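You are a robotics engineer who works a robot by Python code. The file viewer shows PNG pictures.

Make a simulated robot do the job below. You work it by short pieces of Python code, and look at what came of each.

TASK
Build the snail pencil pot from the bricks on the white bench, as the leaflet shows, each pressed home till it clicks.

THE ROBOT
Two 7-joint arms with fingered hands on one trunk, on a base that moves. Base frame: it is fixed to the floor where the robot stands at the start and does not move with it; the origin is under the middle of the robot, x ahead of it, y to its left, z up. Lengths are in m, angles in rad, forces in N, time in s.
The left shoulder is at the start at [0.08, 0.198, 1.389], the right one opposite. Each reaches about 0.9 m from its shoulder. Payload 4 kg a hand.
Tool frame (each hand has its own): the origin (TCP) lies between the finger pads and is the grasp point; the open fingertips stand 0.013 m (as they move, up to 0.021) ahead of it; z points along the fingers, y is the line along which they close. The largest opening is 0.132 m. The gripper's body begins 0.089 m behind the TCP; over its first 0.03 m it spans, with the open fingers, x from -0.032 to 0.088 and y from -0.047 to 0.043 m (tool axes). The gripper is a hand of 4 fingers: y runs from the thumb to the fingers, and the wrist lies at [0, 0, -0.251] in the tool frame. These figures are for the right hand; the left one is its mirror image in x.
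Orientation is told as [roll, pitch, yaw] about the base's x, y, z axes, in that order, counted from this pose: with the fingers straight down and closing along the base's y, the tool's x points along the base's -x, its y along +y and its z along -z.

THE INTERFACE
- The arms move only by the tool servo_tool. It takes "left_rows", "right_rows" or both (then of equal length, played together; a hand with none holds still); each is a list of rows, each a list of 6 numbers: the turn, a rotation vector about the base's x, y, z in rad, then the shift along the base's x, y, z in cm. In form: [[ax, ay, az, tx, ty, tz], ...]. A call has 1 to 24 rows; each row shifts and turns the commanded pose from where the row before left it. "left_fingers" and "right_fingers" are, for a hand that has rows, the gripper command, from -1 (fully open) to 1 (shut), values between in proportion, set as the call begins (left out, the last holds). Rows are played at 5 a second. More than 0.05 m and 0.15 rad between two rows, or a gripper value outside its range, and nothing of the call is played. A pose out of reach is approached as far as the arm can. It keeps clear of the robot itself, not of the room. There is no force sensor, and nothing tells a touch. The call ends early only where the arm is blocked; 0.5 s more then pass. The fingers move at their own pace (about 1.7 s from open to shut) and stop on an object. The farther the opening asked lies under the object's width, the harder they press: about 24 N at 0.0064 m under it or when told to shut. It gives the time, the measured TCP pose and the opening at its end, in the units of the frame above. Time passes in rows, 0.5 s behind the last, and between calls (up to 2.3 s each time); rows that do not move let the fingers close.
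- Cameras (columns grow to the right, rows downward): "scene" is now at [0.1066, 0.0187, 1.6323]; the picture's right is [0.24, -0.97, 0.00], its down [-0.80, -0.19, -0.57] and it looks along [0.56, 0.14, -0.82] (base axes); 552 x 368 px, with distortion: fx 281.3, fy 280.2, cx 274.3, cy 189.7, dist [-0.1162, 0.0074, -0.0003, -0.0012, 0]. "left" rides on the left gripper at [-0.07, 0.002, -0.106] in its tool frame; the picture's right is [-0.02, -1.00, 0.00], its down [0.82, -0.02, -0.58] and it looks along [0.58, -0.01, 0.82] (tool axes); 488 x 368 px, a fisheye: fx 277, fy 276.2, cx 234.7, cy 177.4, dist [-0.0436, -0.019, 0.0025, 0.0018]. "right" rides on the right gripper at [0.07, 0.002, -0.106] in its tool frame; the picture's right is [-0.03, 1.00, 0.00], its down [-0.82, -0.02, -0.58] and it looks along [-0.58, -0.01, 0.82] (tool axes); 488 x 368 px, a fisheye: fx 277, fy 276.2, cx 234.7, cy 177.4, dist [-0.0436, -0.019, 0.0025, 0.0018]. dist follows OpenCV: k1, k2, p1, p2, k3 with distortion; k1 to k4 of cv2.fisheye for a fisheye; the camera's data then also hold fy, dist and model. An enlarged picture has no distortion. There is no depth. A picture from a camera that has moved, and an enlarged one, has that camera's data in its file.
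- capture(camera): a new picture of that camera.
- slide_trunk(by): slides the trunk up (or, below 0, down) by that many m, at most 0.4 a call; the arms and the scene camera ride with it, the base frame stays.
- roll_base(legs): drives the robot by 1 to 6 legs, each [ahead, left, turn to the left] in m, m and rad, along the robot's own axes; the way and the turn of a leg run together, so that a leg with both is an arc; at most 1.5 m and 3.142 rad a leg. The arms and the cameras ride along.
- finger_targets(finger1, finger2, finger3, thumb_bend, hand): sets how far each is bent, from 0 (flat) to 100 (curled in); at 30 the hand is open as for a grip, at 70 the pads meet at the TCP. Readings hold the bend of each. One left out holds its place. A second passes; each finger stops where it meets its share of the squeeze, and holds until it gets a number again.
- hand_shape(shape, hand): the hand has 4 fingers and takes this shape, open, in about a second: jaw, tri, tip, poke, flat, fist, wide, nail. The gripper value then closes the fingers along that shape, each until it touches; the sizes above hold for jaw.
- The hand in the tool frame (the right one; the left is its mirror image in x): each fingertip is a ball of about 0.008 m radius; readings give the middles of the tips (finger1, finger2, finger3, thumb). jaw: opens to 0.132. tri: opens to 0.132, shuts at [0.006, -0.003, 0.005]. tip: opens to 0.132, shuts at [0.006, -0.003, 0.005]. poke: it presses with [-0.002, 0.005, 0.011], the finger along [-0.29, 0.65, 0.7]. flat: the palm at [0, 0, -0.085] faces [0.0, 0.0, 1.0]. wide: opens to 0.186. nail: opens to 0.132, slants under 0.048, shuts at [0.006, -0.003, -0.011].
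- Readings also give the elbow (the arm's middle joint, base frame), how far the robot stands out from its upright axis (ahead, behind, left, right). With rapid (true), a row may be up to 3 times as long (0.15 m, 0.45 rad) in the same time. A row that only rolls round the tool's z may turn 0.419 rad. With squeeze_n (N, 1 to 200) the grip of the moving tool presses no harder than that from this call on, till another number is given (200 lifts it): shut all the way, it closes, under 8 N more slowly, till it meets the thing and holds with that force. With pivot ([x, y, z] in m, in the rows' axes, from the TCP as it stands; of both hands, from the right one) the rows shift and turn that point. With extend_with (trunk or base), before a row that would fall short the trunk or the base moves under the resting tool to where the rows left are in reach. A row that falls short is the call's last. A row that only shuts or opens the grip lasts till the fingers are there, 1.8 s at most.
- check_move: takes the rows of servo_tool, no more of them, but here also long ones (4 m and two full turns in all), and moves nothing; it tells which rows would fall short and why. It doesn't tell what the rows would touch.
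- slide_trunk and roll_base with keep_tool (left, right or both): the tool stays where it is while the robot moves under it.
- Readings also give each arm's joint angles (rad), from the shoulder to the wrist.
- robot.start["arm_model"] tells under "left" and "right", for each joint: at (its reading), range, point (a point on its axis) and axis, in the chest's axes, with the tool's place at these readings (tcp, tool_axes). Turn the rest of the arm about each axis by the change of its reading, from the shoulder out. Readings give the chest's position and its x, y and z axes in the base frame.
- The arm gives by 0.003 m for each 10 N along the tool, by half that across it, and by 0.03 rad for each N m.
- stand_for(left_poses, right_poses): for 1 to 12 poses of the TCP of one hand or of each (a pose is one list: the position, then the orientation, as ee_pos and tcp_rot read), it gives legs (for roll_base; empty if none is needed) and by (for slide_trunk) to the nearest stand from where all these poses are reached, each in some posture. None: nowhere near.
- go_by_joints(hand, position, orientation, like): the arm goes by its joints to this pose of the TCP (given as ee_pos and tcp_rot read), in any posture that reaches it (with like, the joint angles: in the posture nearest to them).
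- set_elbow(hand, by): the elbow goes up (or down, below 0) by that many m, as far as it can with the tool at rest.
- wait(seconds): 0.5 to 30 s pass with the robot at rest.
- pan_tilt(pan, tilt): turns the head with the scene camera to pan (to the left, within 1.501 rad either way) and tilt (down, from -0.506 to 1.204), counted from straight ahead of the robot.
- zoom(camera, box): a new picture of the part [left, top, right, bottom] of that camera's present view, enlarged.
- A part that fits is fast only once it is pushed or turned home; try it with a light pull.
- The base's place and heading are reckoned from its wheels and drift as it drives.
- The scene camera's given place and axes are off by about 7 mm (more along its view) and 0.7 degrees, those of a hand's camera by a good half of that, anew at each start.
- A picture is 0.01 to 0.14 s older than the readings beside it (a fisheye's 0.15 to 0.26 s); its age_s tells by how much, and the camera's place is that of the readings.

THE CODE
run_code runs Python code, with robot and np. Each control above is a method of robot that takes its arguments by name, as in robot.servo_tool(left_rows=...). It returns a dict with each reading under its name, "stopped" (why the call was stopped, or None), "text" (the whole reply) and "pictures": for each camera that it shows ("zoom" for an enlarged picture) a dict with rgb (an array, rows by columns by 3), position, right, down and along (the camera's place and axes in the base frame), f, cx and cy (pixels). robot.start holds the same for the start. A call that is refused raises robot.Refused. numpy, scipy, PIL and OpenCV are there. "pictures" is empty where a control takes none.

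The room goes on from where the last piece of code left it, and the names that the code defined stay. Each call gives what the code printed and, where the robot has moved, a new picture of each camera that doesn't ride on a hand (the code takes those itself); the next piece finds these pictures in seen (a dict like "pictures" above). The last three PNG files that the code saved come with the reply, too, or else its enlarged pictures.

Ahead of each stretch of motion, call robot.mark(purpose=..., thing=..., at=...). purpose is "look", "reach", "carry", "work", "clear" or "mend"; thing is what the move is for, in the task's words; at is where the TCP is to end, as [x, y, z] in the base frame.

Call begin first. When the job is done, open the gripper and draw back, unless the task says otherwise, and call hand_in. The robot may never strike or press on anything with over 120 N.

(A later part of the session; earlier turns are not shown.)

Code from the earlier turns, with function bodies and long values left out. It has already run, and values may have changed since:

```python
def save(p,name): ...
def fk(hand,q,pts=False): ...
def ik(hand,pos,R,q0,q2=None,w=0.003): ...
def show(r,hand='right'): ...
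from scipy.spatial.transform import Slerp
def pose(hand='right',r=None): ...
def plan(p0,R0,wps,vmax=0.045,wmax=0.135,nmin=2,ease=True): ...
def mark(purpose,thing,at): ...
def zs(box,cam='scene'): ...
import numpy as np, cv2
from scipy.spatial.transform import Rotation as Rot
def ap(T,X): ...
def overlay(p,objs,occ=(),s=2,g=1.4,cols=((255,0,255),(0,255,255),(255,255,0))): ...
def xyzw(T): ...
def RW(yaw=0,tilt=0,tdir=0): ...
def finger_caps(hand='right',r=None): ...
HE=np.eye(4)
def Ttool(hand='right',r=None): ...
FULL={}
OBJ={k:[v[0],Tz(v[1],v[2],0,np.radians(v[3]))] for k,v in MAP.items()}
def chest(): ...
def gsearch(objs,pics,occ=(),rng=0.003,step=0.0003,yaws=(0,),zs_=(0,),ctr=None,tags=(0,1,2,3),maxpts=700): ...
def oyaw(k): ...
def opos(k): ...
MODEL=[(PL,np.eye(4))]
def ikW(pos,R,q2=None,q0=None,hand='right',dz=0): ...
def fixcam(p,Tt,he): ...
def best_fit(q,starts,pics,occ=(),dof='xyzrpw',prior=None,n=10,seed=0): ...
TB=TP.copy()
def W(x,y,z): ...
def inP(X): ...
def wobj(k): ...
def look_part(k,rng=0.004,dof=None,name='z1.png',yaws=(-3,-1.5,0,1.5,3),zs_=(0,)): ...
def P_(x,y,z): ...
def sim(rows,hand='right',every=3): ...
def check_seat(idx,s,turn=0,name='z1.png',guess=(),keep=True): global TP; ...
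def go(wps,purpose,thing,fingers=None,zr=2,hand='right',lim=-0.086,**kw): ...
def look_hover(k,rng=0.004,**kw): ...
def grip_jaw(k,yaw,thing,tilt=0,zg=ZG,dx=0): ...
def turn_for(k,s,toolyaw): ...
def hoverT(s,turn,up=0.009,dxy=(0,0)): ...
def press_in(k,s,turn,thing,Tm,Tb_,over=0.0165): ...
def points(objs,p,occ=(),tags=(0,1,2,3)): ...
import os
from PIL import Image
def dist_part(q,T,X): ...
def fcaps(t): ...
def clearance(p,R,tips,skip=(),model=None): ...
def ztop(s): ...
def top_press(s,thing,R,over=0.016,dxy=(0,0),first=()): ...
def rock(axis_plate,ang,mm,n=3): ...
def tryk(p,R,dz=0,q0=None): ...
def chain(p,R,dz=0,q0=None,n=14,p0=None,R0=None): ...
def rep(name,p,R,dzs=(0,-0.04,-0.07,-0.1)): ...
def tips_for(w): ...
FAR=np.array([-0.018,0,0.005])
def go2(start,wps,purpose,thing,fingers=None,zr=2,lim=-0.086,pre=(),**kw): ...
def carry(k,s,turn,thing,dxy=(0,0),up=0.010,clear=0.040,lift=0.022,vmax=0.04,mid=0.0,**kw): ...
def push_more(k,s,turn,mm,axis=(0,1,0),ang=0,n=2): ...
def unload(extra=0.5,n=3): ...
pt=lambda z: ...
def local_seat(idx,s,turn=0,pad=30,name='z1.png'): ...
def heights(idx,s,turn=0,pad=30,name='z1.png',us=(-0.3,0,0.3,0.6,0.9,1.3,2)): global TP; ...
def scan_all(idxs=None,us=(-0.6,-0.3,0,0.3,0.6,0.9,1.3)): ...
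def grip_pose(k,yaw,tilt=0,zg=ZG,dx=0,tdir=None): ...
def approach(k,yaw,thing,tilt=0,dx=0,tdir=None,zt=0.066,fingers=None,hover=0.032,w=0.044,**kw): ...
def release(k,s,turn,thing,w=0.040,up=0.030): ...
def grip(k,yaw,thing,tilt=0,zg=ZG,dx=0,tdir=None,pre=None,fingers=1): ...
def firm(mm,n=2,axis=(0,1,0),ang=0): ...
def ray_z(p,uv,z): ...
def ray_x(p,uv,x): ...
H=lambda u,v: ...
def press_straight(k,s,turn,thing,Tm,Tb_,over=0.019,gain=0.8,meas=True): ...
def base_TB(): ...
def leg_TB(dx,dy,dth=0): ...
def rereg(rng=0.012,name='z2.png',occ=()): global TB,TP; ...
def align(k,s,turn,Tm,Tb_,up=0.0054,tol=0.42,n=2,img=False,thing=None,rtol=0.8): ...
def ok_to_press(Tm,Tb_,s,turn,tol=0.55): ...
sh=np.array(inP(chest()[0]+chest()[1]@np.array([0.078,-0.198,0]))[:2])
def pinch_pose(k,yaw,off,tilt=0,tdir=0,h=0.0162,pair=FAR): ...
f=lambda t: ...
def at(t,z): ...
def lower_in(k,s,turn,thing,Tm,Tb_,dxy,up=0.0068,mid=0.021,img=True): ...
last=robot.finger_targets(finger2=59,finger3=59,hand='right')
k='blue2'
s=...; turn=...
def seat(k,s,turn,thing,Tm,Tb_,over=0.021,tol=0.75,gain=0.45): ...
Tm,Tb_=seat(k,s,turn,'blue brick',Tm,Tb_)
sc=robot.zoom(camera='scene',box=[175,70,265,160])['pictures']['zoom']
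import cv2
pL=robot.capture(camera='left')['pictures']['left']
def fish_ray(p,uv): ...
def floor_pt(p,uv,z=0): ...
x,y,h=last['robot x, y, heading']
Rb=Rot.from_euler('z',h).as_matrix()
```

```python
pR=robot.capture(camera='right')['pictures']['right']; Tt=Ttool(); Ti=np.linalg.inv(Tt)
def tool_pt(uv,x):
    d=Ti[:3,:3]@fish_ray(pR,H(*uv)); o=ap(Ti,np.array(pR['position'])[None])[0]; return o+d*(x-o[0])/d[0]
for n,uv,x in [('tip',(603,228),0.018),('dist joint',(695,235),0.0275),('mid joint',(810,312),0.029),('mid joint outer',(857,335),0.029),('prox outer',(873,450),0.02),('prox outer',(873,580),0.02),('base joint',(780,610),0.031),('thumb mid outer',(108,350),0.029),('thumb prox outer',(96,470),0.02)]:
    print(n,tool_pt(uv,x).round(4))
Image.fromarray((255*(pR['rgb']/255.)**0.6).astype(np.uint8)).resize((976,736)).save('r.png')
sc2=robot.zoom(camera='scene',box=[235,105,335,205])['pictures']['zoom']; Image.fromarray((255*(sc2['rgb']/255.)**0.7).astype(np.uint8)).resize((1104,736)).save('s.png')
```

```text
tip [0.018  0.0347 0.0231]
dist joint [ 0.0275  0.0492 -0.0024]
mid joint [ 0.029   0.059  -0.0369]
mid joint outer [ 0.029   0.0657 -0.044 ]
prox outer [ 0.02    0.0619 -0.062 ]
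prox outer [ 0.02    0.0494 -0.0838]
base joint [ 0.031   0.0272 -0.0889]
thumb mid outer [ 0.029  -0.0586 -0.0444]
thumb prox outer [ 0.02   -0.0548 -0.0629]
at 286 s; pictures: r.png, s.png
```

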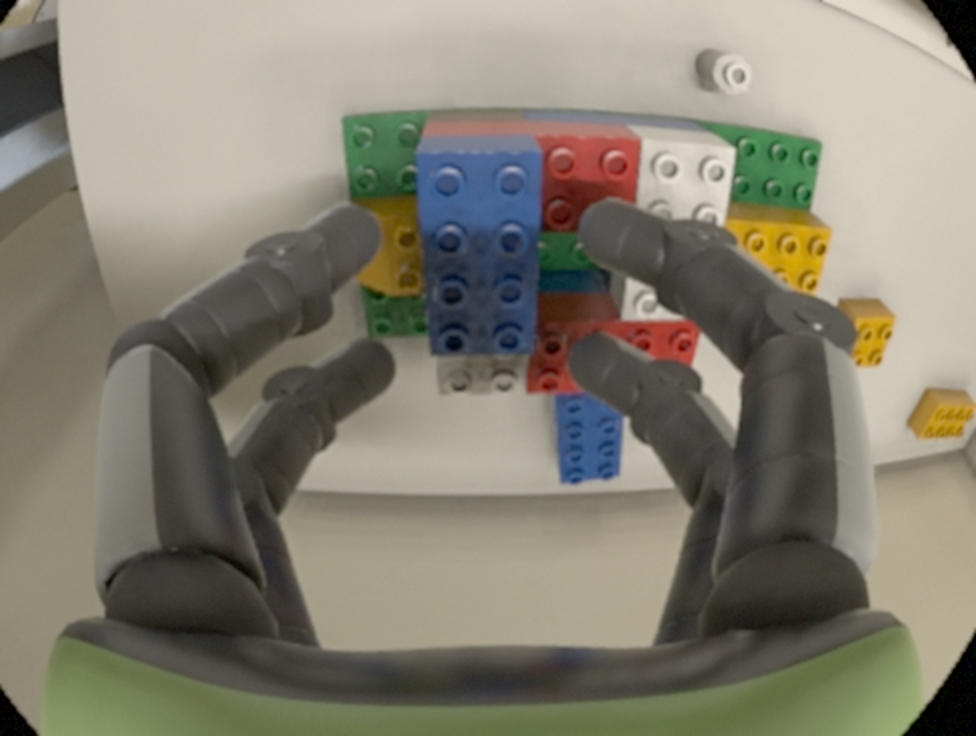

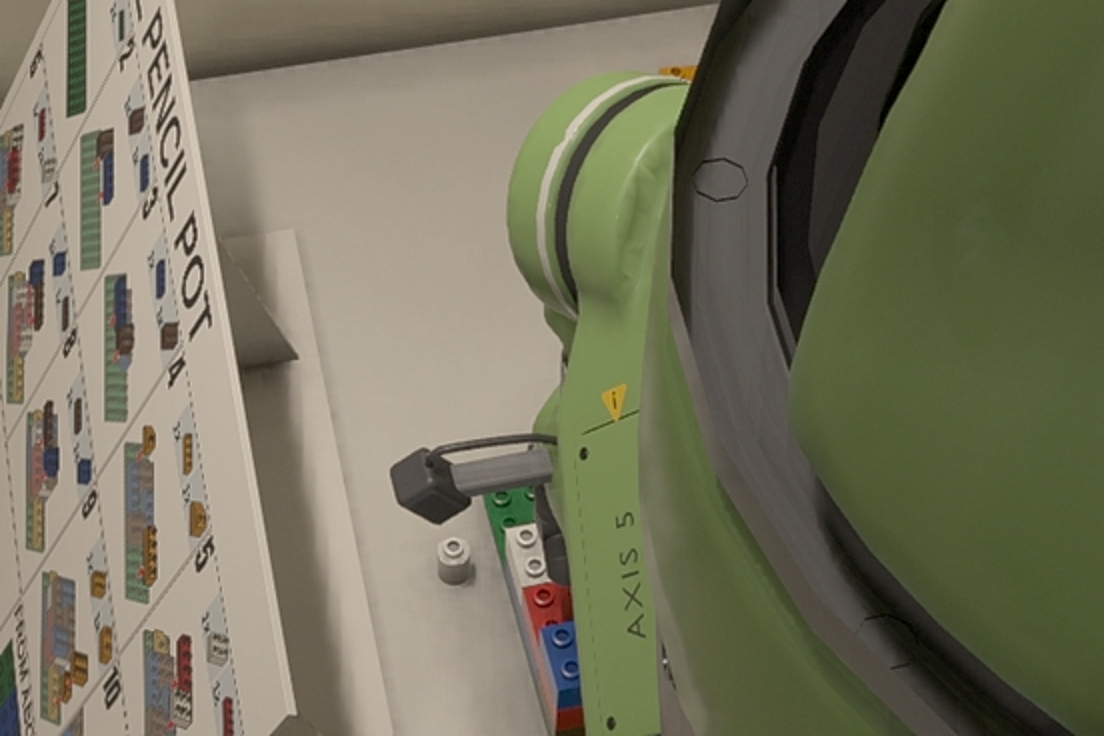

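```python
LX0,LX1,WALLX,WALLY=-0.063,0.360,0.503,-0.205
def hand_sph(w=0.002,hand='right',tips=None):
    S=[]; tips=tips or tips_for(w)
    for t in tips:
        t=np.array(t,float); sg=np.sign(t[1]); y=abs(t[1]); x=0.018*np.sign(t[0])
        if y<0.06: pts=[t,[x,sg*(y+0.014),-0.010],[x,sg*(0.043+0.33*y),-0.043],[x,sg*0.03,-0.088]]
        else: pts=[t,[x,sg*(y-0.008),t[2]-0.017],[x,sg*0.066,-0.055],[x,sg*0.03,-0.088]]
        rr=[0.008,0.0098,0.012,0.0135]
        for i in range(3):
            for u in np.linspace(0,1,5)[:4]: S.append([*(np.array(pts[i])*(1-u)+np.array(pts[i+1])*u),rr[i]*(1-u)+rr[i+1]*u])
    for z in(-0.103,-0.125):
        for x in(-0.016,0.016):
            for y in(-0.029,0,0.029): S.append([x,y,z,0.02])
    for x in(0.045,0.058): S.append([x,0,-0.118,0.011])
    S.append([0.075,0,-0.113,0.02])
    for z,r in((-0.15,.04),(-0.175,.04),(-0.2,.045),(-0.225,.05),(-0.251,.058)): S.append([0,0,z,r])
    S=np.array(S)
    if hand=='left': S[:,0]*=-1
    return S
def d_tri_prism(X,x0,x1,poly):
    """distance to a prism along x with a convex yz polygon"""
    P=np.array(poly,float); Y=X[:,1:]; d=np.full(len(X),9.); ins=np.ones(len(X),bool); sgn=np.sign(np.cross(P[1]-P[0],P[2]-P[1]))
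    for a,b in zip(P,np.roll(P,-1,0)):
        e=b-a; t=np.clip(((Y-a)@e)/(e@e),0,1); d=np.minimum(d,np.linalg.norm(Y-a-t[:,None]*e,axis=1)); ins&=sgn*(e[0]*(Y[:,1]-a[1])-e[1]*(Y[:,0]-a[0]))>=0
    d[ins]=0; return np.hypot(d,np.maximum(np.maximum(x0-X[:,0],X[:,0]-x1),0))
def env_d(X):
    return {'board':d_tri_prism(X,LX0,LX1,[(0.293,0),(0.146,0.266),(0.140,0.262),(0.286,-0.002)]),
     'gusset':np.minimum(*[d_tri_prism(X,x-.002,x+.002,[(0.286,0),(0.146,0.25),(0.107,0)]) for x in(0.021,0.277)]),
     'wall':np.minimum(WALLX-X[:,0],X[:,1]-WALLY),'bench':np.where((X[:,0]>-0.16)&(X[:,1]<0.33),X[:,2],9.)}
def arm_sph(q,hand='right',dz=0,ch=None):
    c,Rc=ch or chest(); P=fk(hand,q,True)[2]; S=[]
    for a,b,r0,r1 in[(1,2,.07,.07),(2,3,.07,.07),(3,5,.062,.05)]:
        for u in np.linspace(0,1,7): S.append([*(c+[0,0,dz]+Rc@(P[a]*(1-u)+P[b]*u)),r0*(1-u)+r1*u])
    return np.array(S)
def margins(p,R,q=None,S=None,dz=0,ch=None,TB_=None):
    S=hand_sph() if S is None else S; X=np.c_[p+S[:,:3]@R.T,S[:,3]]
    if q is not None: X=np.vstack([X,arm_sph(q,dz=dz,ch=ch)])
    Y=ap(np.linalg.inv(TB),X[:,:3]); out={}
    for n,d in env_d(Y).items(): d=d-X[:,3]; i=d.argmin(); out[n]=(round(float(d[i])*1000,1),int(i))
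    return out
import warnings; warnings.filterwarnings('ignore')
NEAR=np.array([0.018,0,0.005])
def best_touch(pt,dzs,yaws,tilts,tdirs,S):
    res=[]
    for dz in dzs:
        for tl in tilts:
            for td in tdirs:
                for yo in yaws:
                    R=RW(np.radians(td+yo),np.radians(tl),np.radians(td)); pair=NEAR if abs(yo)<90 else FAR; p=W(*pt)-R@pair
                    m=margins(p,R,S=S)
                    if min(m['board'][0],m['wall'][0],m['gusset'][0])<3: continue
                    q,e1,e2=chain(p,R,dz,n=6)
                    if e1>0.0005 or e2>0.003: continue
                    m=margins(p,R,q,S,dz); res.append((min(m['board'][0],m['wall'][0],m['gusset'][0]),dz,tl,td,yo,q.round(2).tolist(),m))
    res.sort(key=lambda r:-r[0]); return res
S=hand_sph()
for r in best_touch((0.415,0.165,0.029),(-0.2,-0.25),(0,),(28,34,40,46),(50,60,70),S)[:5]: print(r)
print()
for r in best_touch((0.412,0.254,0.029),(-0.28,-0.33),(0,180),(52,58,64,70),(70,75,80),S)[:5]: print(r)
```

```text
at 286 s; pictures: none, as the robot has not moved
```

```python
pt=(0.415,0.165,0.029)
for tl,td,yo,dz in [(34,60,0,-0.22),(40,60,0,-0.25),(40,50,0,-0.25),(46,55,0,-0.28),(40,60,180,-0.25),(40,50,180,-0.25)]:
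    R=RW(np.radians(td+yo),np.radians(tl),np.radians(td)); p=W(*pt)-R@(NEAR if yo==0 else FAR); q,e1,e2=chain(p,R,dz,n=12); wr=inP(p-R[:,2]*0.251)
    print(tl,td,yo,dz,'wrist',wr.round(3),'r %.3f'%np.hypot(*(wr[:2]-sh)),q.round(2),round(e1,4),round(e2,3),margins(p,R,q,S,dz))
print(len(S))
```

```text
34 60 0 -0.22 wrist [0.351 0.054 0.251] r 0.614 [ 0.62  1.03 -0.21  1.13  2.86  1.97  0.05] 0.0314 0.117 {'board': (12.4, 87), 'gusset': (10.3, 81), 'wall': (34.7, 32), 'bench': (21.0, 0)}
40 60 0 -0.25 wrist [0.34  0.034 0.237] r 0.602 [ 0.64  1.01 -0.21  1.27  2.86  2.06  0.04] 0.0376 0.158 {'board': (22.5, 87), 'gusset': (9.8, 81), 'wall': (37.8, 32), 'bench': (21.0, 0)}
40 50 0 -0.25 wrist [0.318 0.05  0.237] r 0.581 [ 0.62  0.96 -0.21  1.34  2.86  1.95  0.27] 0.0273 0.128 {'board': (10.0, 88), 'gusset': (2.2, 81), 'wall': (42.9, 32), 'bench': (21.0, 0)}
46 55 0 -0.28 wrist [0.317 0.024 0.22 ] r 0.579 [ 0.64  0.97 -0.21  1.43  2.86  2.07  0.16] 0.039 0.191 {'board': (23.2, 88), 'gusset': (3.8, 81), 'wall': (43.8, 32), 'bench': (21.0, 0)}
40 60 180 -0.25 wrist [0.34  0.034 0.237] r 0.602 [ 0.69  1.03 -0.21  1.24  2.86  2.16  3.  ] 0.0507 0.167 {'board': (34.3, 44), 'gusset': (24.5, 81), 'wall': (37.8, 8), 'bench': (21.0, 12)}
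40 50 180 -0.25 wrist [0.318 0.05  0.237] r 0.581 [ 0.73  1.01 -0.21  1.28  2.86  2.19  3.  ] 0.0656 0.243 {'board': (30.1, 44), 'gusset': (35.3, 81), 'wall': (42.9, 8), 'bench': (21.0, 12)}
68
at 286 s; pictures: none, as the robot has not moved
```

```python
mark('look','way round the bench',pose()[0])
last=robot.pan_tilt(pan=1.0,tilt=0.55)
pS=robot.capture(camera='scene')['pictures']['scene']
Image.fromarray((255*(pS['rgb']/255.)**0.7).astype(np.uint8)).resize((1104,736)).save('s.png')
```

```text
at 288 s; pictures: scene, s.png
```

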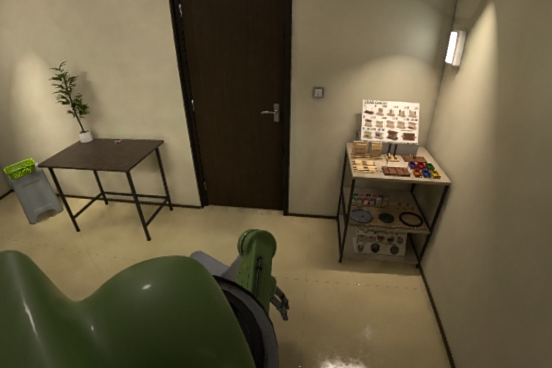

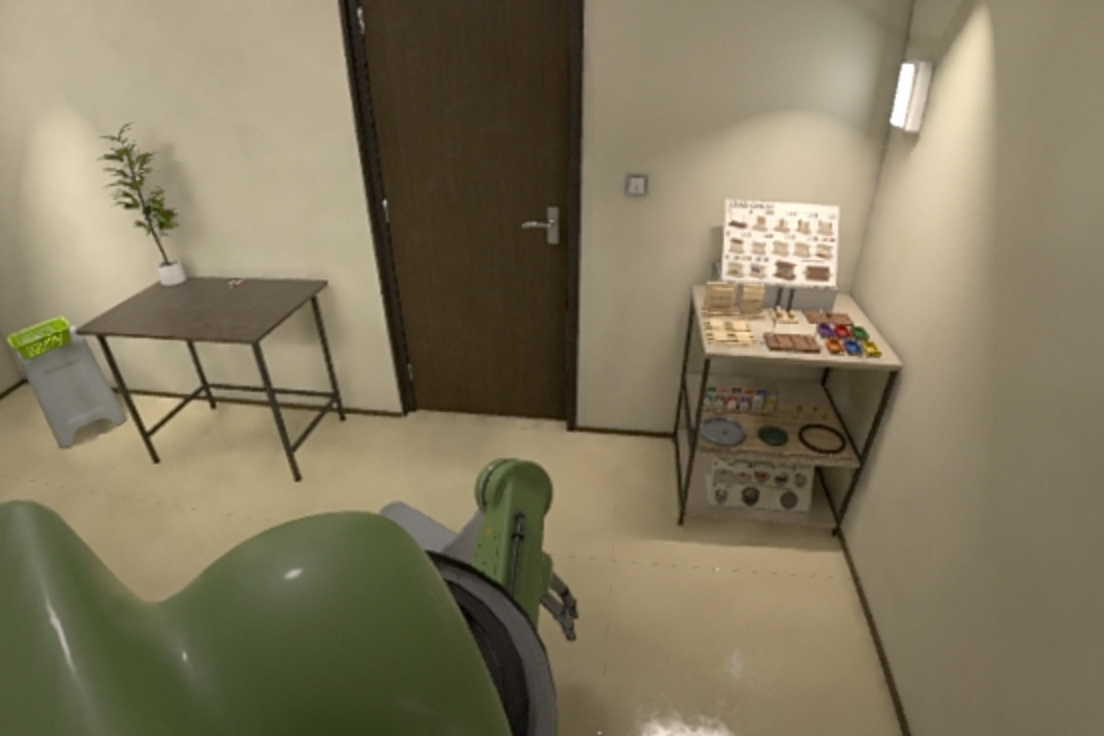

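```python
def scene_ray(p,uv):
    K=np.array([[p['f'],0,p['cx']],[0,p['fy'],p['cy']],[0,0,1.]]); x=cv2.undistortPointsIter(np.array([[uv]],float),K,np.array(p['dist'],float),None,None,(3,100,1e-9))[0,0]
    return np.array(p['along'])+np.array(p['right'])*x[0]+np.array(p['down'])*x[1]
def sfloor(p,uv,z=0): d=scene_ray(p,uv); o=np.array(p['position']); return inP(o+d*(z-o[2])/d[2]).round(3)
for n,uv in [('table leg',(297,478)),('table leg',(157,461)),('stool',(65,446)),('bench2 leg',(680,524)),('wall',(905,730)),('grey',(395,505))]: print(n,sfloor(pS,H(*uv)))
print('left tcp',inP(np.array(last['left_ee_pos'])),'cam',inP(np.array(pL['position'])),TB[:3,:3].T@np.array(pL['along']))
z=robot.zoom(camera='scene',box=[170,215,310,330])['pictures']['zoom']; Image.fromarray((255*(z['rgb']/255.)**0.7).astype(np.uint8)).resize((1104,736)).save('s.png')
z=robot.zoom(camera='left',box=[0,0,220,110])['pictures']['zoom']; Image.fromarray((255*(z['rgb']/255.)**0.6).astype(np.uint8)).resize((976,976*z['rgb'].shape[0]//z['rgb'].shape[1])).save('l.png')
```

```text
table leg [-1.816  1.973 -0.799]
table leg [-2.585  1.971 -0.799]
stool [-3.211  1.985 -0.799]
bench2 leg [-0.121  1.919 -0.799]
wall [ 0.522  1.108 -0.799]
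grey [-1.308  1.876 -0.799]
left tcp [-0.5487  0.7497  0.1526] cam [-0.55    0.819   0.2576] [ 0.0167 -0.5769 -0.8165]
at 288 s; pictures: s.png, l.png
```

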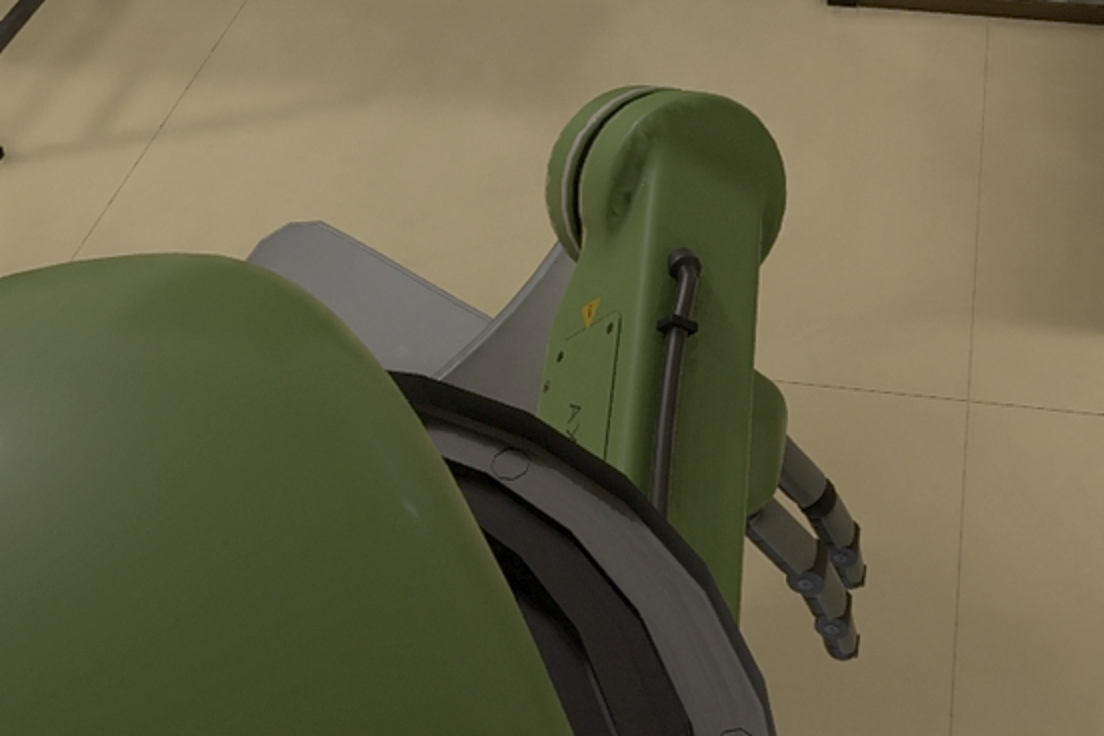

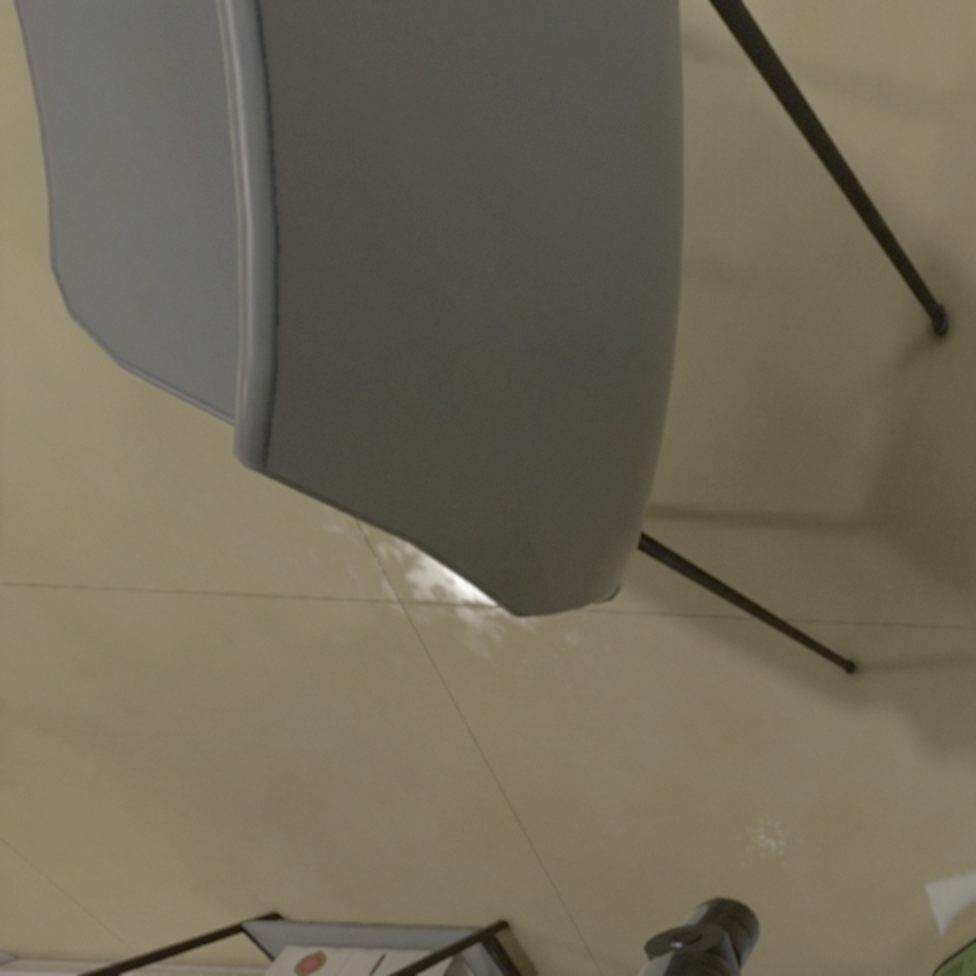

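```python
zl=z; zs2=robot.zoom(camera='scene',box=[170,215,310,330])['pictures']['zoom']
def zray(p,uv): return np.array(p['along'])+np.array(p['right'])*(uv[0]-p['cx'])/p['f']+np.array(p['down'])*(uv[1]-p['cy'])/p['f']
def zhit(p,uv,z): d=zray(p,uv); o=np.array(p['position']); return inP(o+d*(z-o[2])/d[2]).round(3)
print('feet',zhit(zl,H(940,320),0),zhit(zl,H(850,667),0))
n=np.cross(zray(zs2,H(440,378)),zray(zs2,H(560,240))); o2=np.array(zs2['position'])
for uv in [(250,465),(258,250),(235,0)]:
    d=zray(zl,H(*uv)); o=np.array(zl['position']); t=((o2-o)@n)/(d@n); X=o+d*t; print('back top',inP(X).round(3),'z',X[2].round(3))
for z_ in (0.44,0.48): print('seat',z_,zhit(zl,H(680,150),z_),zhit(zl,H(620,590),z_),zhit(zl,H(60,290),z_),zhit(zs2,H(310,222),z_))
import json
lf=[f for f in sorted(os.listdir('pics')) if f.endswith('left.png')]; print(lf)
```

```text
feet [-0.641  1.208 -0.799] [-0.826  0.818 -0.799]
back top [-0.752  0.859  0.072] z 0.871
back top [-0.765  0.912  0.024] z 0.823
back top [-0.769  0.967 -0.013] z 0.787
seat 0.44 [-0.783  1.114 -0.359] [-0.93   0.875 -0.359] [-1.285  1.042 -0.359] [-1.073  1.466 -0.359]
seat 0.48 [-0.768  1.094 -0.319] [-0.905  0.872 -0.319] [-1.237  1.027 -0.319] [-1.052  1.427 -0.319]
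['000_left.png', '003_left.png', '010_left.png', '146_left.png', '696_left.png', '905_left.png', '907_left.png']
at 288 s; pictures: 915_zoom.png
```

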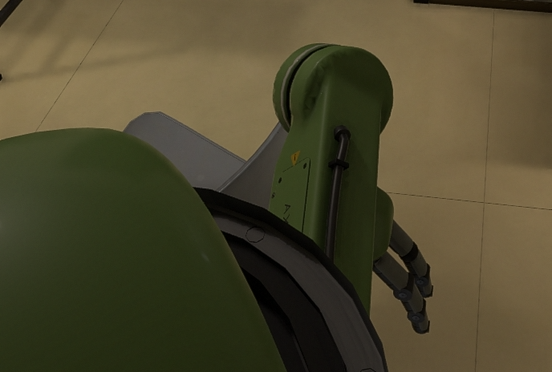

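```python
def chest_at(cx,cy,z,h=None):
    c,Rc=chest(); b=base_TB(); dh=0 if h is None else h-b[2]
    Rz=Rot.from_euler('z',dh).as_matrix(); p=W(cx,cy,0); p[2]=z; return p,Rz@Rc
def ik_at(p,R,ch,q0=None,n=6):
    c,Rc=ch; q=np.array(last['right_joint angles']) if q0 is None else q0
    p0,R0=fk('right',q); p1,R1=Rc.T@(p-c),Rc.T@R; Sl=Slerp([0,1],Rot.from_matrix([R0,R1]))
    for t in np.linspace(0,1,n)[1:]: q,e1,e2=ik('right',p0+(p1-p0)*t,Sl(t).as_matrix(),q)
    return q,e1,e2
def mm(m): return min(m['board'][0],m['wall'][0],m['gusset'][0])
S44=hand_sph(0.044)
print('brown3')
for tl in (0,3,6,8):
  for td in (-98,-60):
    for dx in (0,0.004):
        g,R=grip_pose('brown3',oyaw('brown3'),np.radians(tl),dx=dx,tdir=np.radians(td)); print(tl,td,dx,margins(g,R,S=S44))
print('brown4')
for off in (-0.0125,0.0125):
  for ty in (0,15,25):
    for tx in (0,5,8):
        yw=oyaw('brown4')-np.pi; tl=np.hypot(ty,tx); td=yw-np.arctan2(tx,ty)
        g,R=pinch_pose('brown4',yw,off,np.radians(tl),td); m=margins(g,R,S=S44); print(off,ty,tx,m['board'],m['wall'],m['bench'])
```

```text
brown3
0 -98 0 {'board': (13.6, 51), 'gusset': (59.7, 62), 'wall': (33.0, 67), 'bench': (8.5, 0)}
0 -98 0.004 {'board': (17.3, 51), 'gusset': (62.4, 62), 'wall': (29.0, 67), 'bench': (8.5, 0)}
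0 -60 0 {'board': (13.6, 51), 'gusset': (59.7, 62), 'wall': (33.0, 67), 'bench': (8.5, 0)}
0 -60 0.004 {'board': (17.3, 51), 'gusset': (62.4, 62), 'wall': (29.0, 67), 'bench': (8.5, 0)}
3 -98 0 {'board': (16.4, 51), 'gusset': (64.0, 62), 'wall': (31.1, 67), 'bench': (6.9, 0)}
3 -98 0.004 {'board': (19.8, 51), 'gusset': (66.5, 62), 'wall': (27.2, 67), 'bench': (6.9, 0)}
3 -60 0 {'board': (12.7, 51), 'gusset': (59.9, 62), 'wall': (39.7, 67), 'bench': (6.7, 0)}
3 -60 0.004 {'board': (16.1, 51), 'gusset': (62.3, 62), 'wall': (35.7, 67), 'bench': (6.7, 0)}
6 -98 0 {'board': (16.9, 46), 'gusset': (68.2, 62), 'wall': (29.3, 67), 'bench': (5.4, 0)}
6 -98 0.004 {'board': (20.9, 46), 'gusset': (70.6, 62), 'wall': (25.3, 67), 'bench': (5.4, 0)}
6 -60 0 {'board': (11.8, 47), 'gusset': (60.1, 62), 'wall': (46.4, 67), 'bench': (4.9, 0)}
6 -60 0.004 {'board': (15.5, 51), 'gusset': (62.4, 62), 'wall': (42.4, 67), 'bench': (4.9, 0)}
8 -98 0 {'board': (17.1, 46), 'gusset': (71.0, 62), 'wall': (28.0, 67), 'bench': (4.3, 0)}
8 -98 0.004 {'board': (21.0, 46), 'gusset': (73.4, 62), 'wall': (24.1, 67), 'bench': (4.3, 0)}
8 -60 0 {'board': (10.3, 47), 'gusset': (60.3, 62), 'wall': (50.8, 67), 'bench': (3.7, 0)}
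8 -60 0.004 {'board': (14.3, 47), 'gusset': (62.5, 62), 'wall': (46.9, 67), 'bench': (3.7, 0)}
brown4
-0.0125 0 0 (-9.4, 51) (32.5, 20) (8.2, 0)
-0.0125 0 5 (-0.2, 51) (20.7, 67) (5.6, 0)
-0.0125 0 8 (2.7, 46) (7.9, 67) (4.0, 0)
-0.0125 15 0 (-12.8, 47) (35.7, 20) (-1.1, 0)
-0.0125 15 5 (-8.2, 47) (31.8, 20) (-3.7, 0)
-0.0125 15 8 (-7.8, 46) (25.4, 67) (-5.2, 0)
-0.0125 25 0 (-13.1, 47) (37.8, 20) (-7.0, 0)
-0.0125 25 5 (-11.6, 47) (33.8, 20) (-9.5, 0)
-0.0125 25 8 (-11.9, 46) (31.6, 20) (-11.0, 0)
0.0125 0 0 (-0.6, 57) (26.1, 20) (8.2, 0)
0.0125 0 5 (8.6, 57) (14.3, 67) (5.6, 0)
0.0125 0 8 (15.0, 57) (1.4, 67) (4.0, 0)
0.0125 15 0 (-10.2, 57) (29.3, 20) (-1.1, 0)
0.0125 15 5 (-1.2, 51) (25.3, 20) (-3.7, 0)
0.0125 15 8 (4.0, 51) (19.0, 67) (-5.2, 0)
0.0125 25 0 (-13.9, 51) (31.3, 20) (-7.0, 0)
0.0125 25 5 (-5.7, 51) (27.3, 20) (-9.5, 0)
0.0125 25 8 (-0.6, 51) (25.1, 20) (-11.0, 0)
at 288 s; pictures: none, as the robot has not moved
```

```python
b=base_TB(); STAND40=b; path=[b[:2],(-0.64,0.185),(-0.645,0.405),(-0.10,0.69)]
p0,R0=pose(); q0=np.array(last['right_joint angles']); worst=[]
for a_,c_ in zip(path[:-1],path[1:]):
    ms=[]
    for t in np.linspace(0,1,21):
        c=np.array(a_)*(1-t)+np.array(c_)*t; d=TB[:3,:3]@np.array([c[0]-b[0],c[1]-b[1],0]); ch=(chest()[0]+d,chest()[1]); m=margins(p0+d,R0,q0,S44,ch=ch); ms.append((mm(m),round(t,2),m))
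    print(min(ms,key=lambda x:x[0]))
pl,Rl=pose('left'); c,Rc=chest(); sl=c+Rc@np.array([0.078,0.198,0])
wps=[]
for a_ in np.radians((-15,-30,-45)):
    Rz=Rot.from_euler('z',a_).as_matrix(); wps.append((np.r_[(sl+Rz@(pl-sl))[:2],pl[2]],Rz@Rl))
rows=plan(pl,Rl,wps); sim(rows,'left',every=2); print(inP(wps[-1][0]))
```

```text
(34.9, np.float64(0.2), {'board': (56.5, 62), 'gusset': (34.9, 62), 'wall': (158.5, 67), 'bench': (78.7, 36)})
(19.3, np.float64(0.8), {'board': (19.3, 20), 'gusset': (101.3, 20), 'wall': (376.3, 67), 'bench': (79.0, 0)})
(20.6, np.float64(0.05), {'board': (20.6, 16), 'gusset': (88.7, 20), 'wall': (434.5, 67), 'bench': (78.7, 36)})
0 [-0.527  0.751  0.153] wrist [-0.527  0.75   0.404] [ 0.89 -0.26  1.13  0.98  0.88 -2.35  2.37] 0.0 0.0 col -0.037
2 [-0.447  0.745  0.153] wrist [-0.448  0.744  0.404] [ 0.7  -0.26  1.14  0.98  0.88 -2.35  2.37] 0.0 0.0 col -0.043
4 [-0.364  0.721  0.153] wrist [-0.365  0.721  0.404] [ 0.49 -0.26  1.14  0.98  0.88 -2.35  2.37] 0.0 0.0 col -0.043
6 [-0.289  0.681  0.153] wrist [-0.29   0.681  0.404] [ 0.29 -0.26  1.14  0.98  0.88 -2.35  2.37] 0.0 0.0 col -0.039
8 [-0.249  0.651  0.153] wrist [-0.25   0.65   0.404] [ 0.16 -0.26  1.14  0.98  0.88 -2.35  2.37] 0.0 0.0 col -0.034
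[-0.2488  0.6505  0.1526]
at 288 s; pictures: none, as the robot has not moved
```

```python
def legs_to(pts,h=None):
    b=base_TB(); cur=np.array(b[:2]); legs=[]
    for i,p in enumerate(pts):
        d=np.array(p)-cur; legs.append([float(d[0]*np.cos(b[2])+d[1]*np.sin(b[2])),float(-d[0]*np.sin(b[2])+d[1]*np.cos(b[2])),0.]); cur=np.array(p)
    return legs
WAY=[(-0.650,0.185),(-0.655,0.415),(-0.10,0.69)]
if go(wps,'clear','left arm, out of the chair\'s way',hand='left',zr=0):
    last=robot.pan_tilt(pan=-0.9,tilt=0.85)
    mark('reach','brown brick',pose()[0]+TB[:3,:3]@np.array([WAY[-1][0]-b[0],WAY[-1][1]-b[1],0]))
    last=robot.roll_base(legs=legs_to(WAY)); show(last); print(base_TB(),inP(pose()[0]))
    Image.fromarray((255*(robot.capture(camera='right')['pictures']['right']['rgb']/255.)**0.7).astype(np.uint8)).resize((976,736)).save('r.png')
```

```text
rows 9 col -0.044 ikerr 0.0000 every row is in reach
t 290.9 pos [-0.0124, 0.0808, 0.952] rot [0.001, -0.002, 1.897] open 0.1321 q [0.164, -0.288, 1.173, 0.955, 0.855, -2.323, 2.349] elbow [0.1064, -0.201, 1.1568] chest [0.3606, -0.3257, 1.3963] stopped None
t 300.2 pos [0.3585, 0.6221, 0.8907] rot [0.003, -0.016, -0.436] open 0.0433 q [0.808, -0.271, 0.389, 1.806, 2.162, 2.475, 2.035] elbow [0.1948, 0.3713, 1.0673] chest [0.0148, 0.2388, 1.3942] stopped None
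(np.float64(-0.09988815143204627), np.float64(0.6952310911934839), np.float64(0.6953862736461256)) [0.4002 0.5577 0.0916]
at 300 s; pictures: scene, r.png
```

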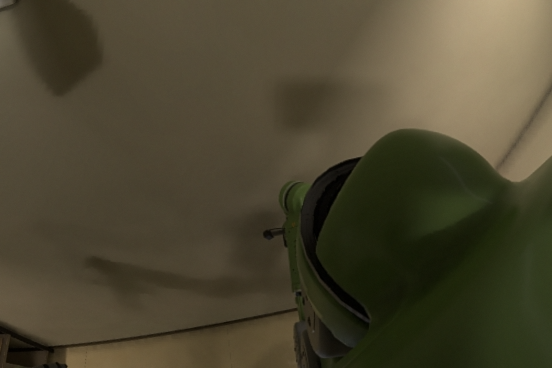

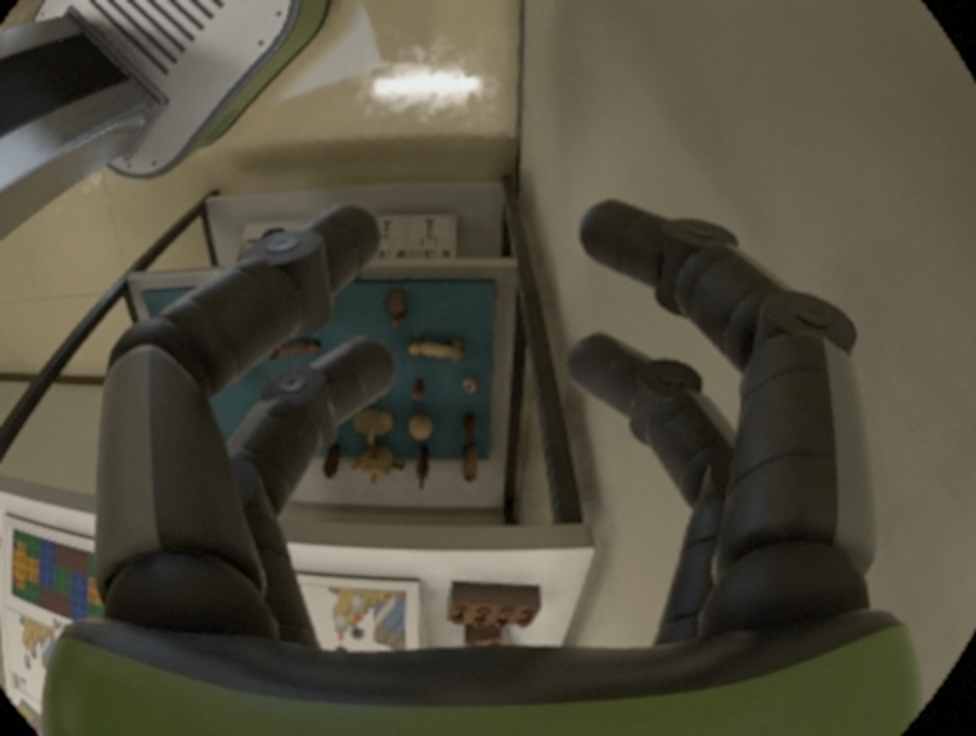

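```python
B3=OBJ['brown3'][1].copy()
pz=fixcam(zs([180,255,330,330],'right'),Ttool(),HE); pz['caps']=finger_caps()
q,T=wobj('brown3'); d0,s0=gsearch([(q,T)],[pz],[],0.03,0.001,np.radians((-6,-3,0,3,6)),(0,),T[:3,3],maxpts=300)
sc_,T1,i=best_fit(q,[d0@T],[pz],[],dof='xyw',n=6); print(sc_,i['inl'],(xyzw(np.linalg.inv(TB)@T1)*[1,1,1,57.3]).round(4))
save(overlay(pz,[(q,T1)],[],g=1.5),'z1.png'); print(pz['rgb'].shape)
```

```text
0.5756730286054365 0.6 [ 0.4146  0.2639  0.     -8.9185]
(488, 488, 3)
at 300 s; pictures: z1.png
```

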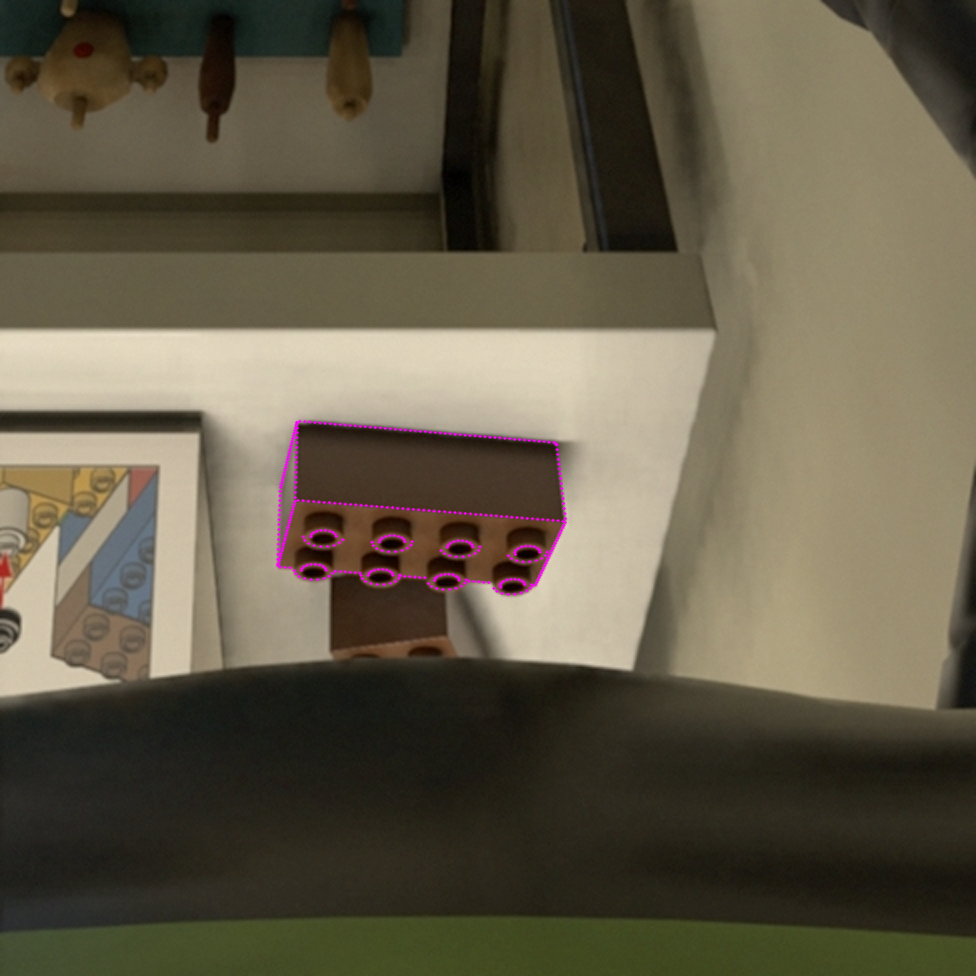

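```python
OBJ['brown3'][1]=np.linalg.inv(TB)@T1
print('leaflet foot',ray_z(pz,H(202,412),0).round(4),'bench corner',ray_z(pz,H(717,330),0).round(4),ray_z(pz,H(635,668),0).round(4),'base plate edge',ray_z(pz,H(225,668),0.001).round(4))
pR=robot.capture(camera='right')['pictures']['right']
print('wall foot',[inP(floor_pt(pR,H(*uv))).round(3) for uv in [(523,20),(521,150)]])
k='brown3'; yw=oyaw(k); g,R=grip_pose(k,yw,dx=0.003); p0,R0=pose(); Sl=Slerp([0,1],Rot.from_matrix([R0,R])); f=lambda t:Sl(t).as_matrix()
wps=[(W(0.405,0.44,0.088),f(0.55)),(W(0.414,0.32,0.072),f(0.95)),(g+[0,0,0.033],R)]
def path_margin(rows,S,hand='right',verbose=False):
    p_,R_=pose(hand); q=np.array(last[hand+'_joint angles']); worst=(999,)
    for i,r in enumerate(rows):
        for u in (0.5,0.5):
            p_=p_+np.array(r[3:])/100*u; R_=Rot.from_rotvec(np.array(r[:3])*u).as_matrix()@R_; q,e1,e2=ikW(p_,R_,q0=q,hand=hand); m=margins(p_,R_,q,S)
            if mm(m)<worst[0]: worst=(mm(m),i,m)
        if verbose: print(i,inP(p_).round(3),q.round(2),round(e1,4),m['board'],m['wall'])
    return worst
print(path_margin(plan(p0,R0,wps),S44,verbose=True)); print(margins(g,R,chain(g,R)[0],S44),chain(g,R))
```

```text
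leaflet foot [0.3632 0.2881 0.    ] bench corner [0.4808 0.3211 0.    ] [0.4813 0.1525 0.    ] base plate edge [0.3623 0.1555 0.001 ]
wall foot [array([ 0.495,  0.619, -0.799]), array([ 0.497,  0.368, -0.799])]
0 [0.4   0.549 0.092] [ 0.83 -0.27  0.4   1.79  2.16  2.48  1.94] 0.0 (243.0, 24) (36.5, 20)
1 [0.401 0.533 0.091] [ 0.88 -0.28  0.43  1.77  2.17  2.46  1.78] 0.0 (225.0, 24) (35.0, 20)
2 [0.401 0.512 0.091] [ 0.95 -0.27  0.45  1.74  2.19  2.45  1.58] 0.0 (202.7, 26) (34.0, 20)
3 [0.402 0.49  0.09 ] [ 1.02 -0.26  0.47  1.7   2.2   2.43  1.38] 0.0 (178.9, 28) (33.8, 20)
4 [0.404 0.466 0.089] [ 1.08 -0.24  0.49  1.65  2.22  2.41  1.19] 0.0 (154.7, 28) (34.5, 20)
5 [0.405 0.44  0.088] [ 1.15 -0.22  0.51  1.59  2.23  2.39  0.99] 0.0 (130.7, 28) (36.1, 20)
6 [0.407 0.414 0.086] [ 1.22 -0.18  0.52  1.53  2.25  2.37  0.81] 0.0 (107.3, 28) (38.4, 20)
7 [0.409 0.385 0.083] [ 1.28 -0.12  0.51  1.46  2.28  2.33  0.63] 0.0 (84.7, 28) (36.7, 67)
8 [0.412 0.352 0.078] [ 1.34 -0.05  0.5   1.37  2.32  2.28  0.45] 0.0 (56.9, 40) (33.8, 67)
9 [0.414 0.316 0.071] [1.41 0.04 0.46 1.26 2.36 2.21 0.3 ] 0.0 (27.4, 40) (30.9, 67)
10 [0.416 0.283 0.061] [1.46 0.15 0.41 1.16 2.41 2.12 0.26] 0.0 (17.3, 44) (28.7, 67)
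11 [0.418 0.263 0.054] [1.49 0.21 0.37 1.1  2.45 2.06 0.24] 0.0 (20.4, 45) (27.5, 67)
(17.3, 10, {'board': (17.3, 44), 'gusset': (93.4, 62), 'wall': (28.7, 67), 'bench': (48.2, 0)})
{'board': (18.9, 51), 'gusset': (65.5, 62), 'wall': (27.5, 67), 'bench': (8.5, 0)} (array([1.4887, 0.2727, 0.2413, 1.0714, 2.5168, 1.9309, 0.3087]), np.float64(9.854260980039198e-07), np.float64(2.0963845620757727e-06))
at 300 s; pictures: none, as the robot has not moved
```

```python
LX1,WALLX=0.363,0.498
if go(wps,'reach','brown brick'):
    look_hover(k,rng=0.005)
    OBJ['brown4'][1][:2,3]+=opos('brown3')[:2]-B3[:2,3]
    look_part('brown4',name='z2.png',rng=0.007,dof='xyzw',zs_=(-.002,0,.002))
    Image.fromarray((255*(FULL[('right',last['time'])]['rgb']/255.)**0.7).astype(np.uint8)).resize((976,736)).save('r.png')
```

```text
rows 12 col -0.041 ikerr 0.0000 every row is in reach
t 303.9 pos [0.6292, 0.5072, 0.8531] rot [0.004, 0.006, 0.959] open 0.0433 q [1.491, 0.218, 0.361, 1.091, 2.445, 2.065, 0.234] elbow [0.3361, 0.409, 1.1089] chest [0.0167, 0.2391, 1.3954] stopped None
brown3 s 0.528 inl 0.99 moved [-2.11 -1.11  0.12  0.    0.    0.3 ] [ 0.4126  0.2653  0.0001 -8.621 ]
  free [-0.15 -0.01  0.12  0.07  0.37  0.05]
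brown4 s 0.552 inl 1.0 moved [ 1.51  3.13 -1.41  0.    0.    0.22] [  0.4147   0.1834  -0.0014 105.1326]
  free [-0.03  0.    0.05 -0.09  0.    0.04]
at 304 s; pictures: scene, z1.png, z2.png, r.png
```

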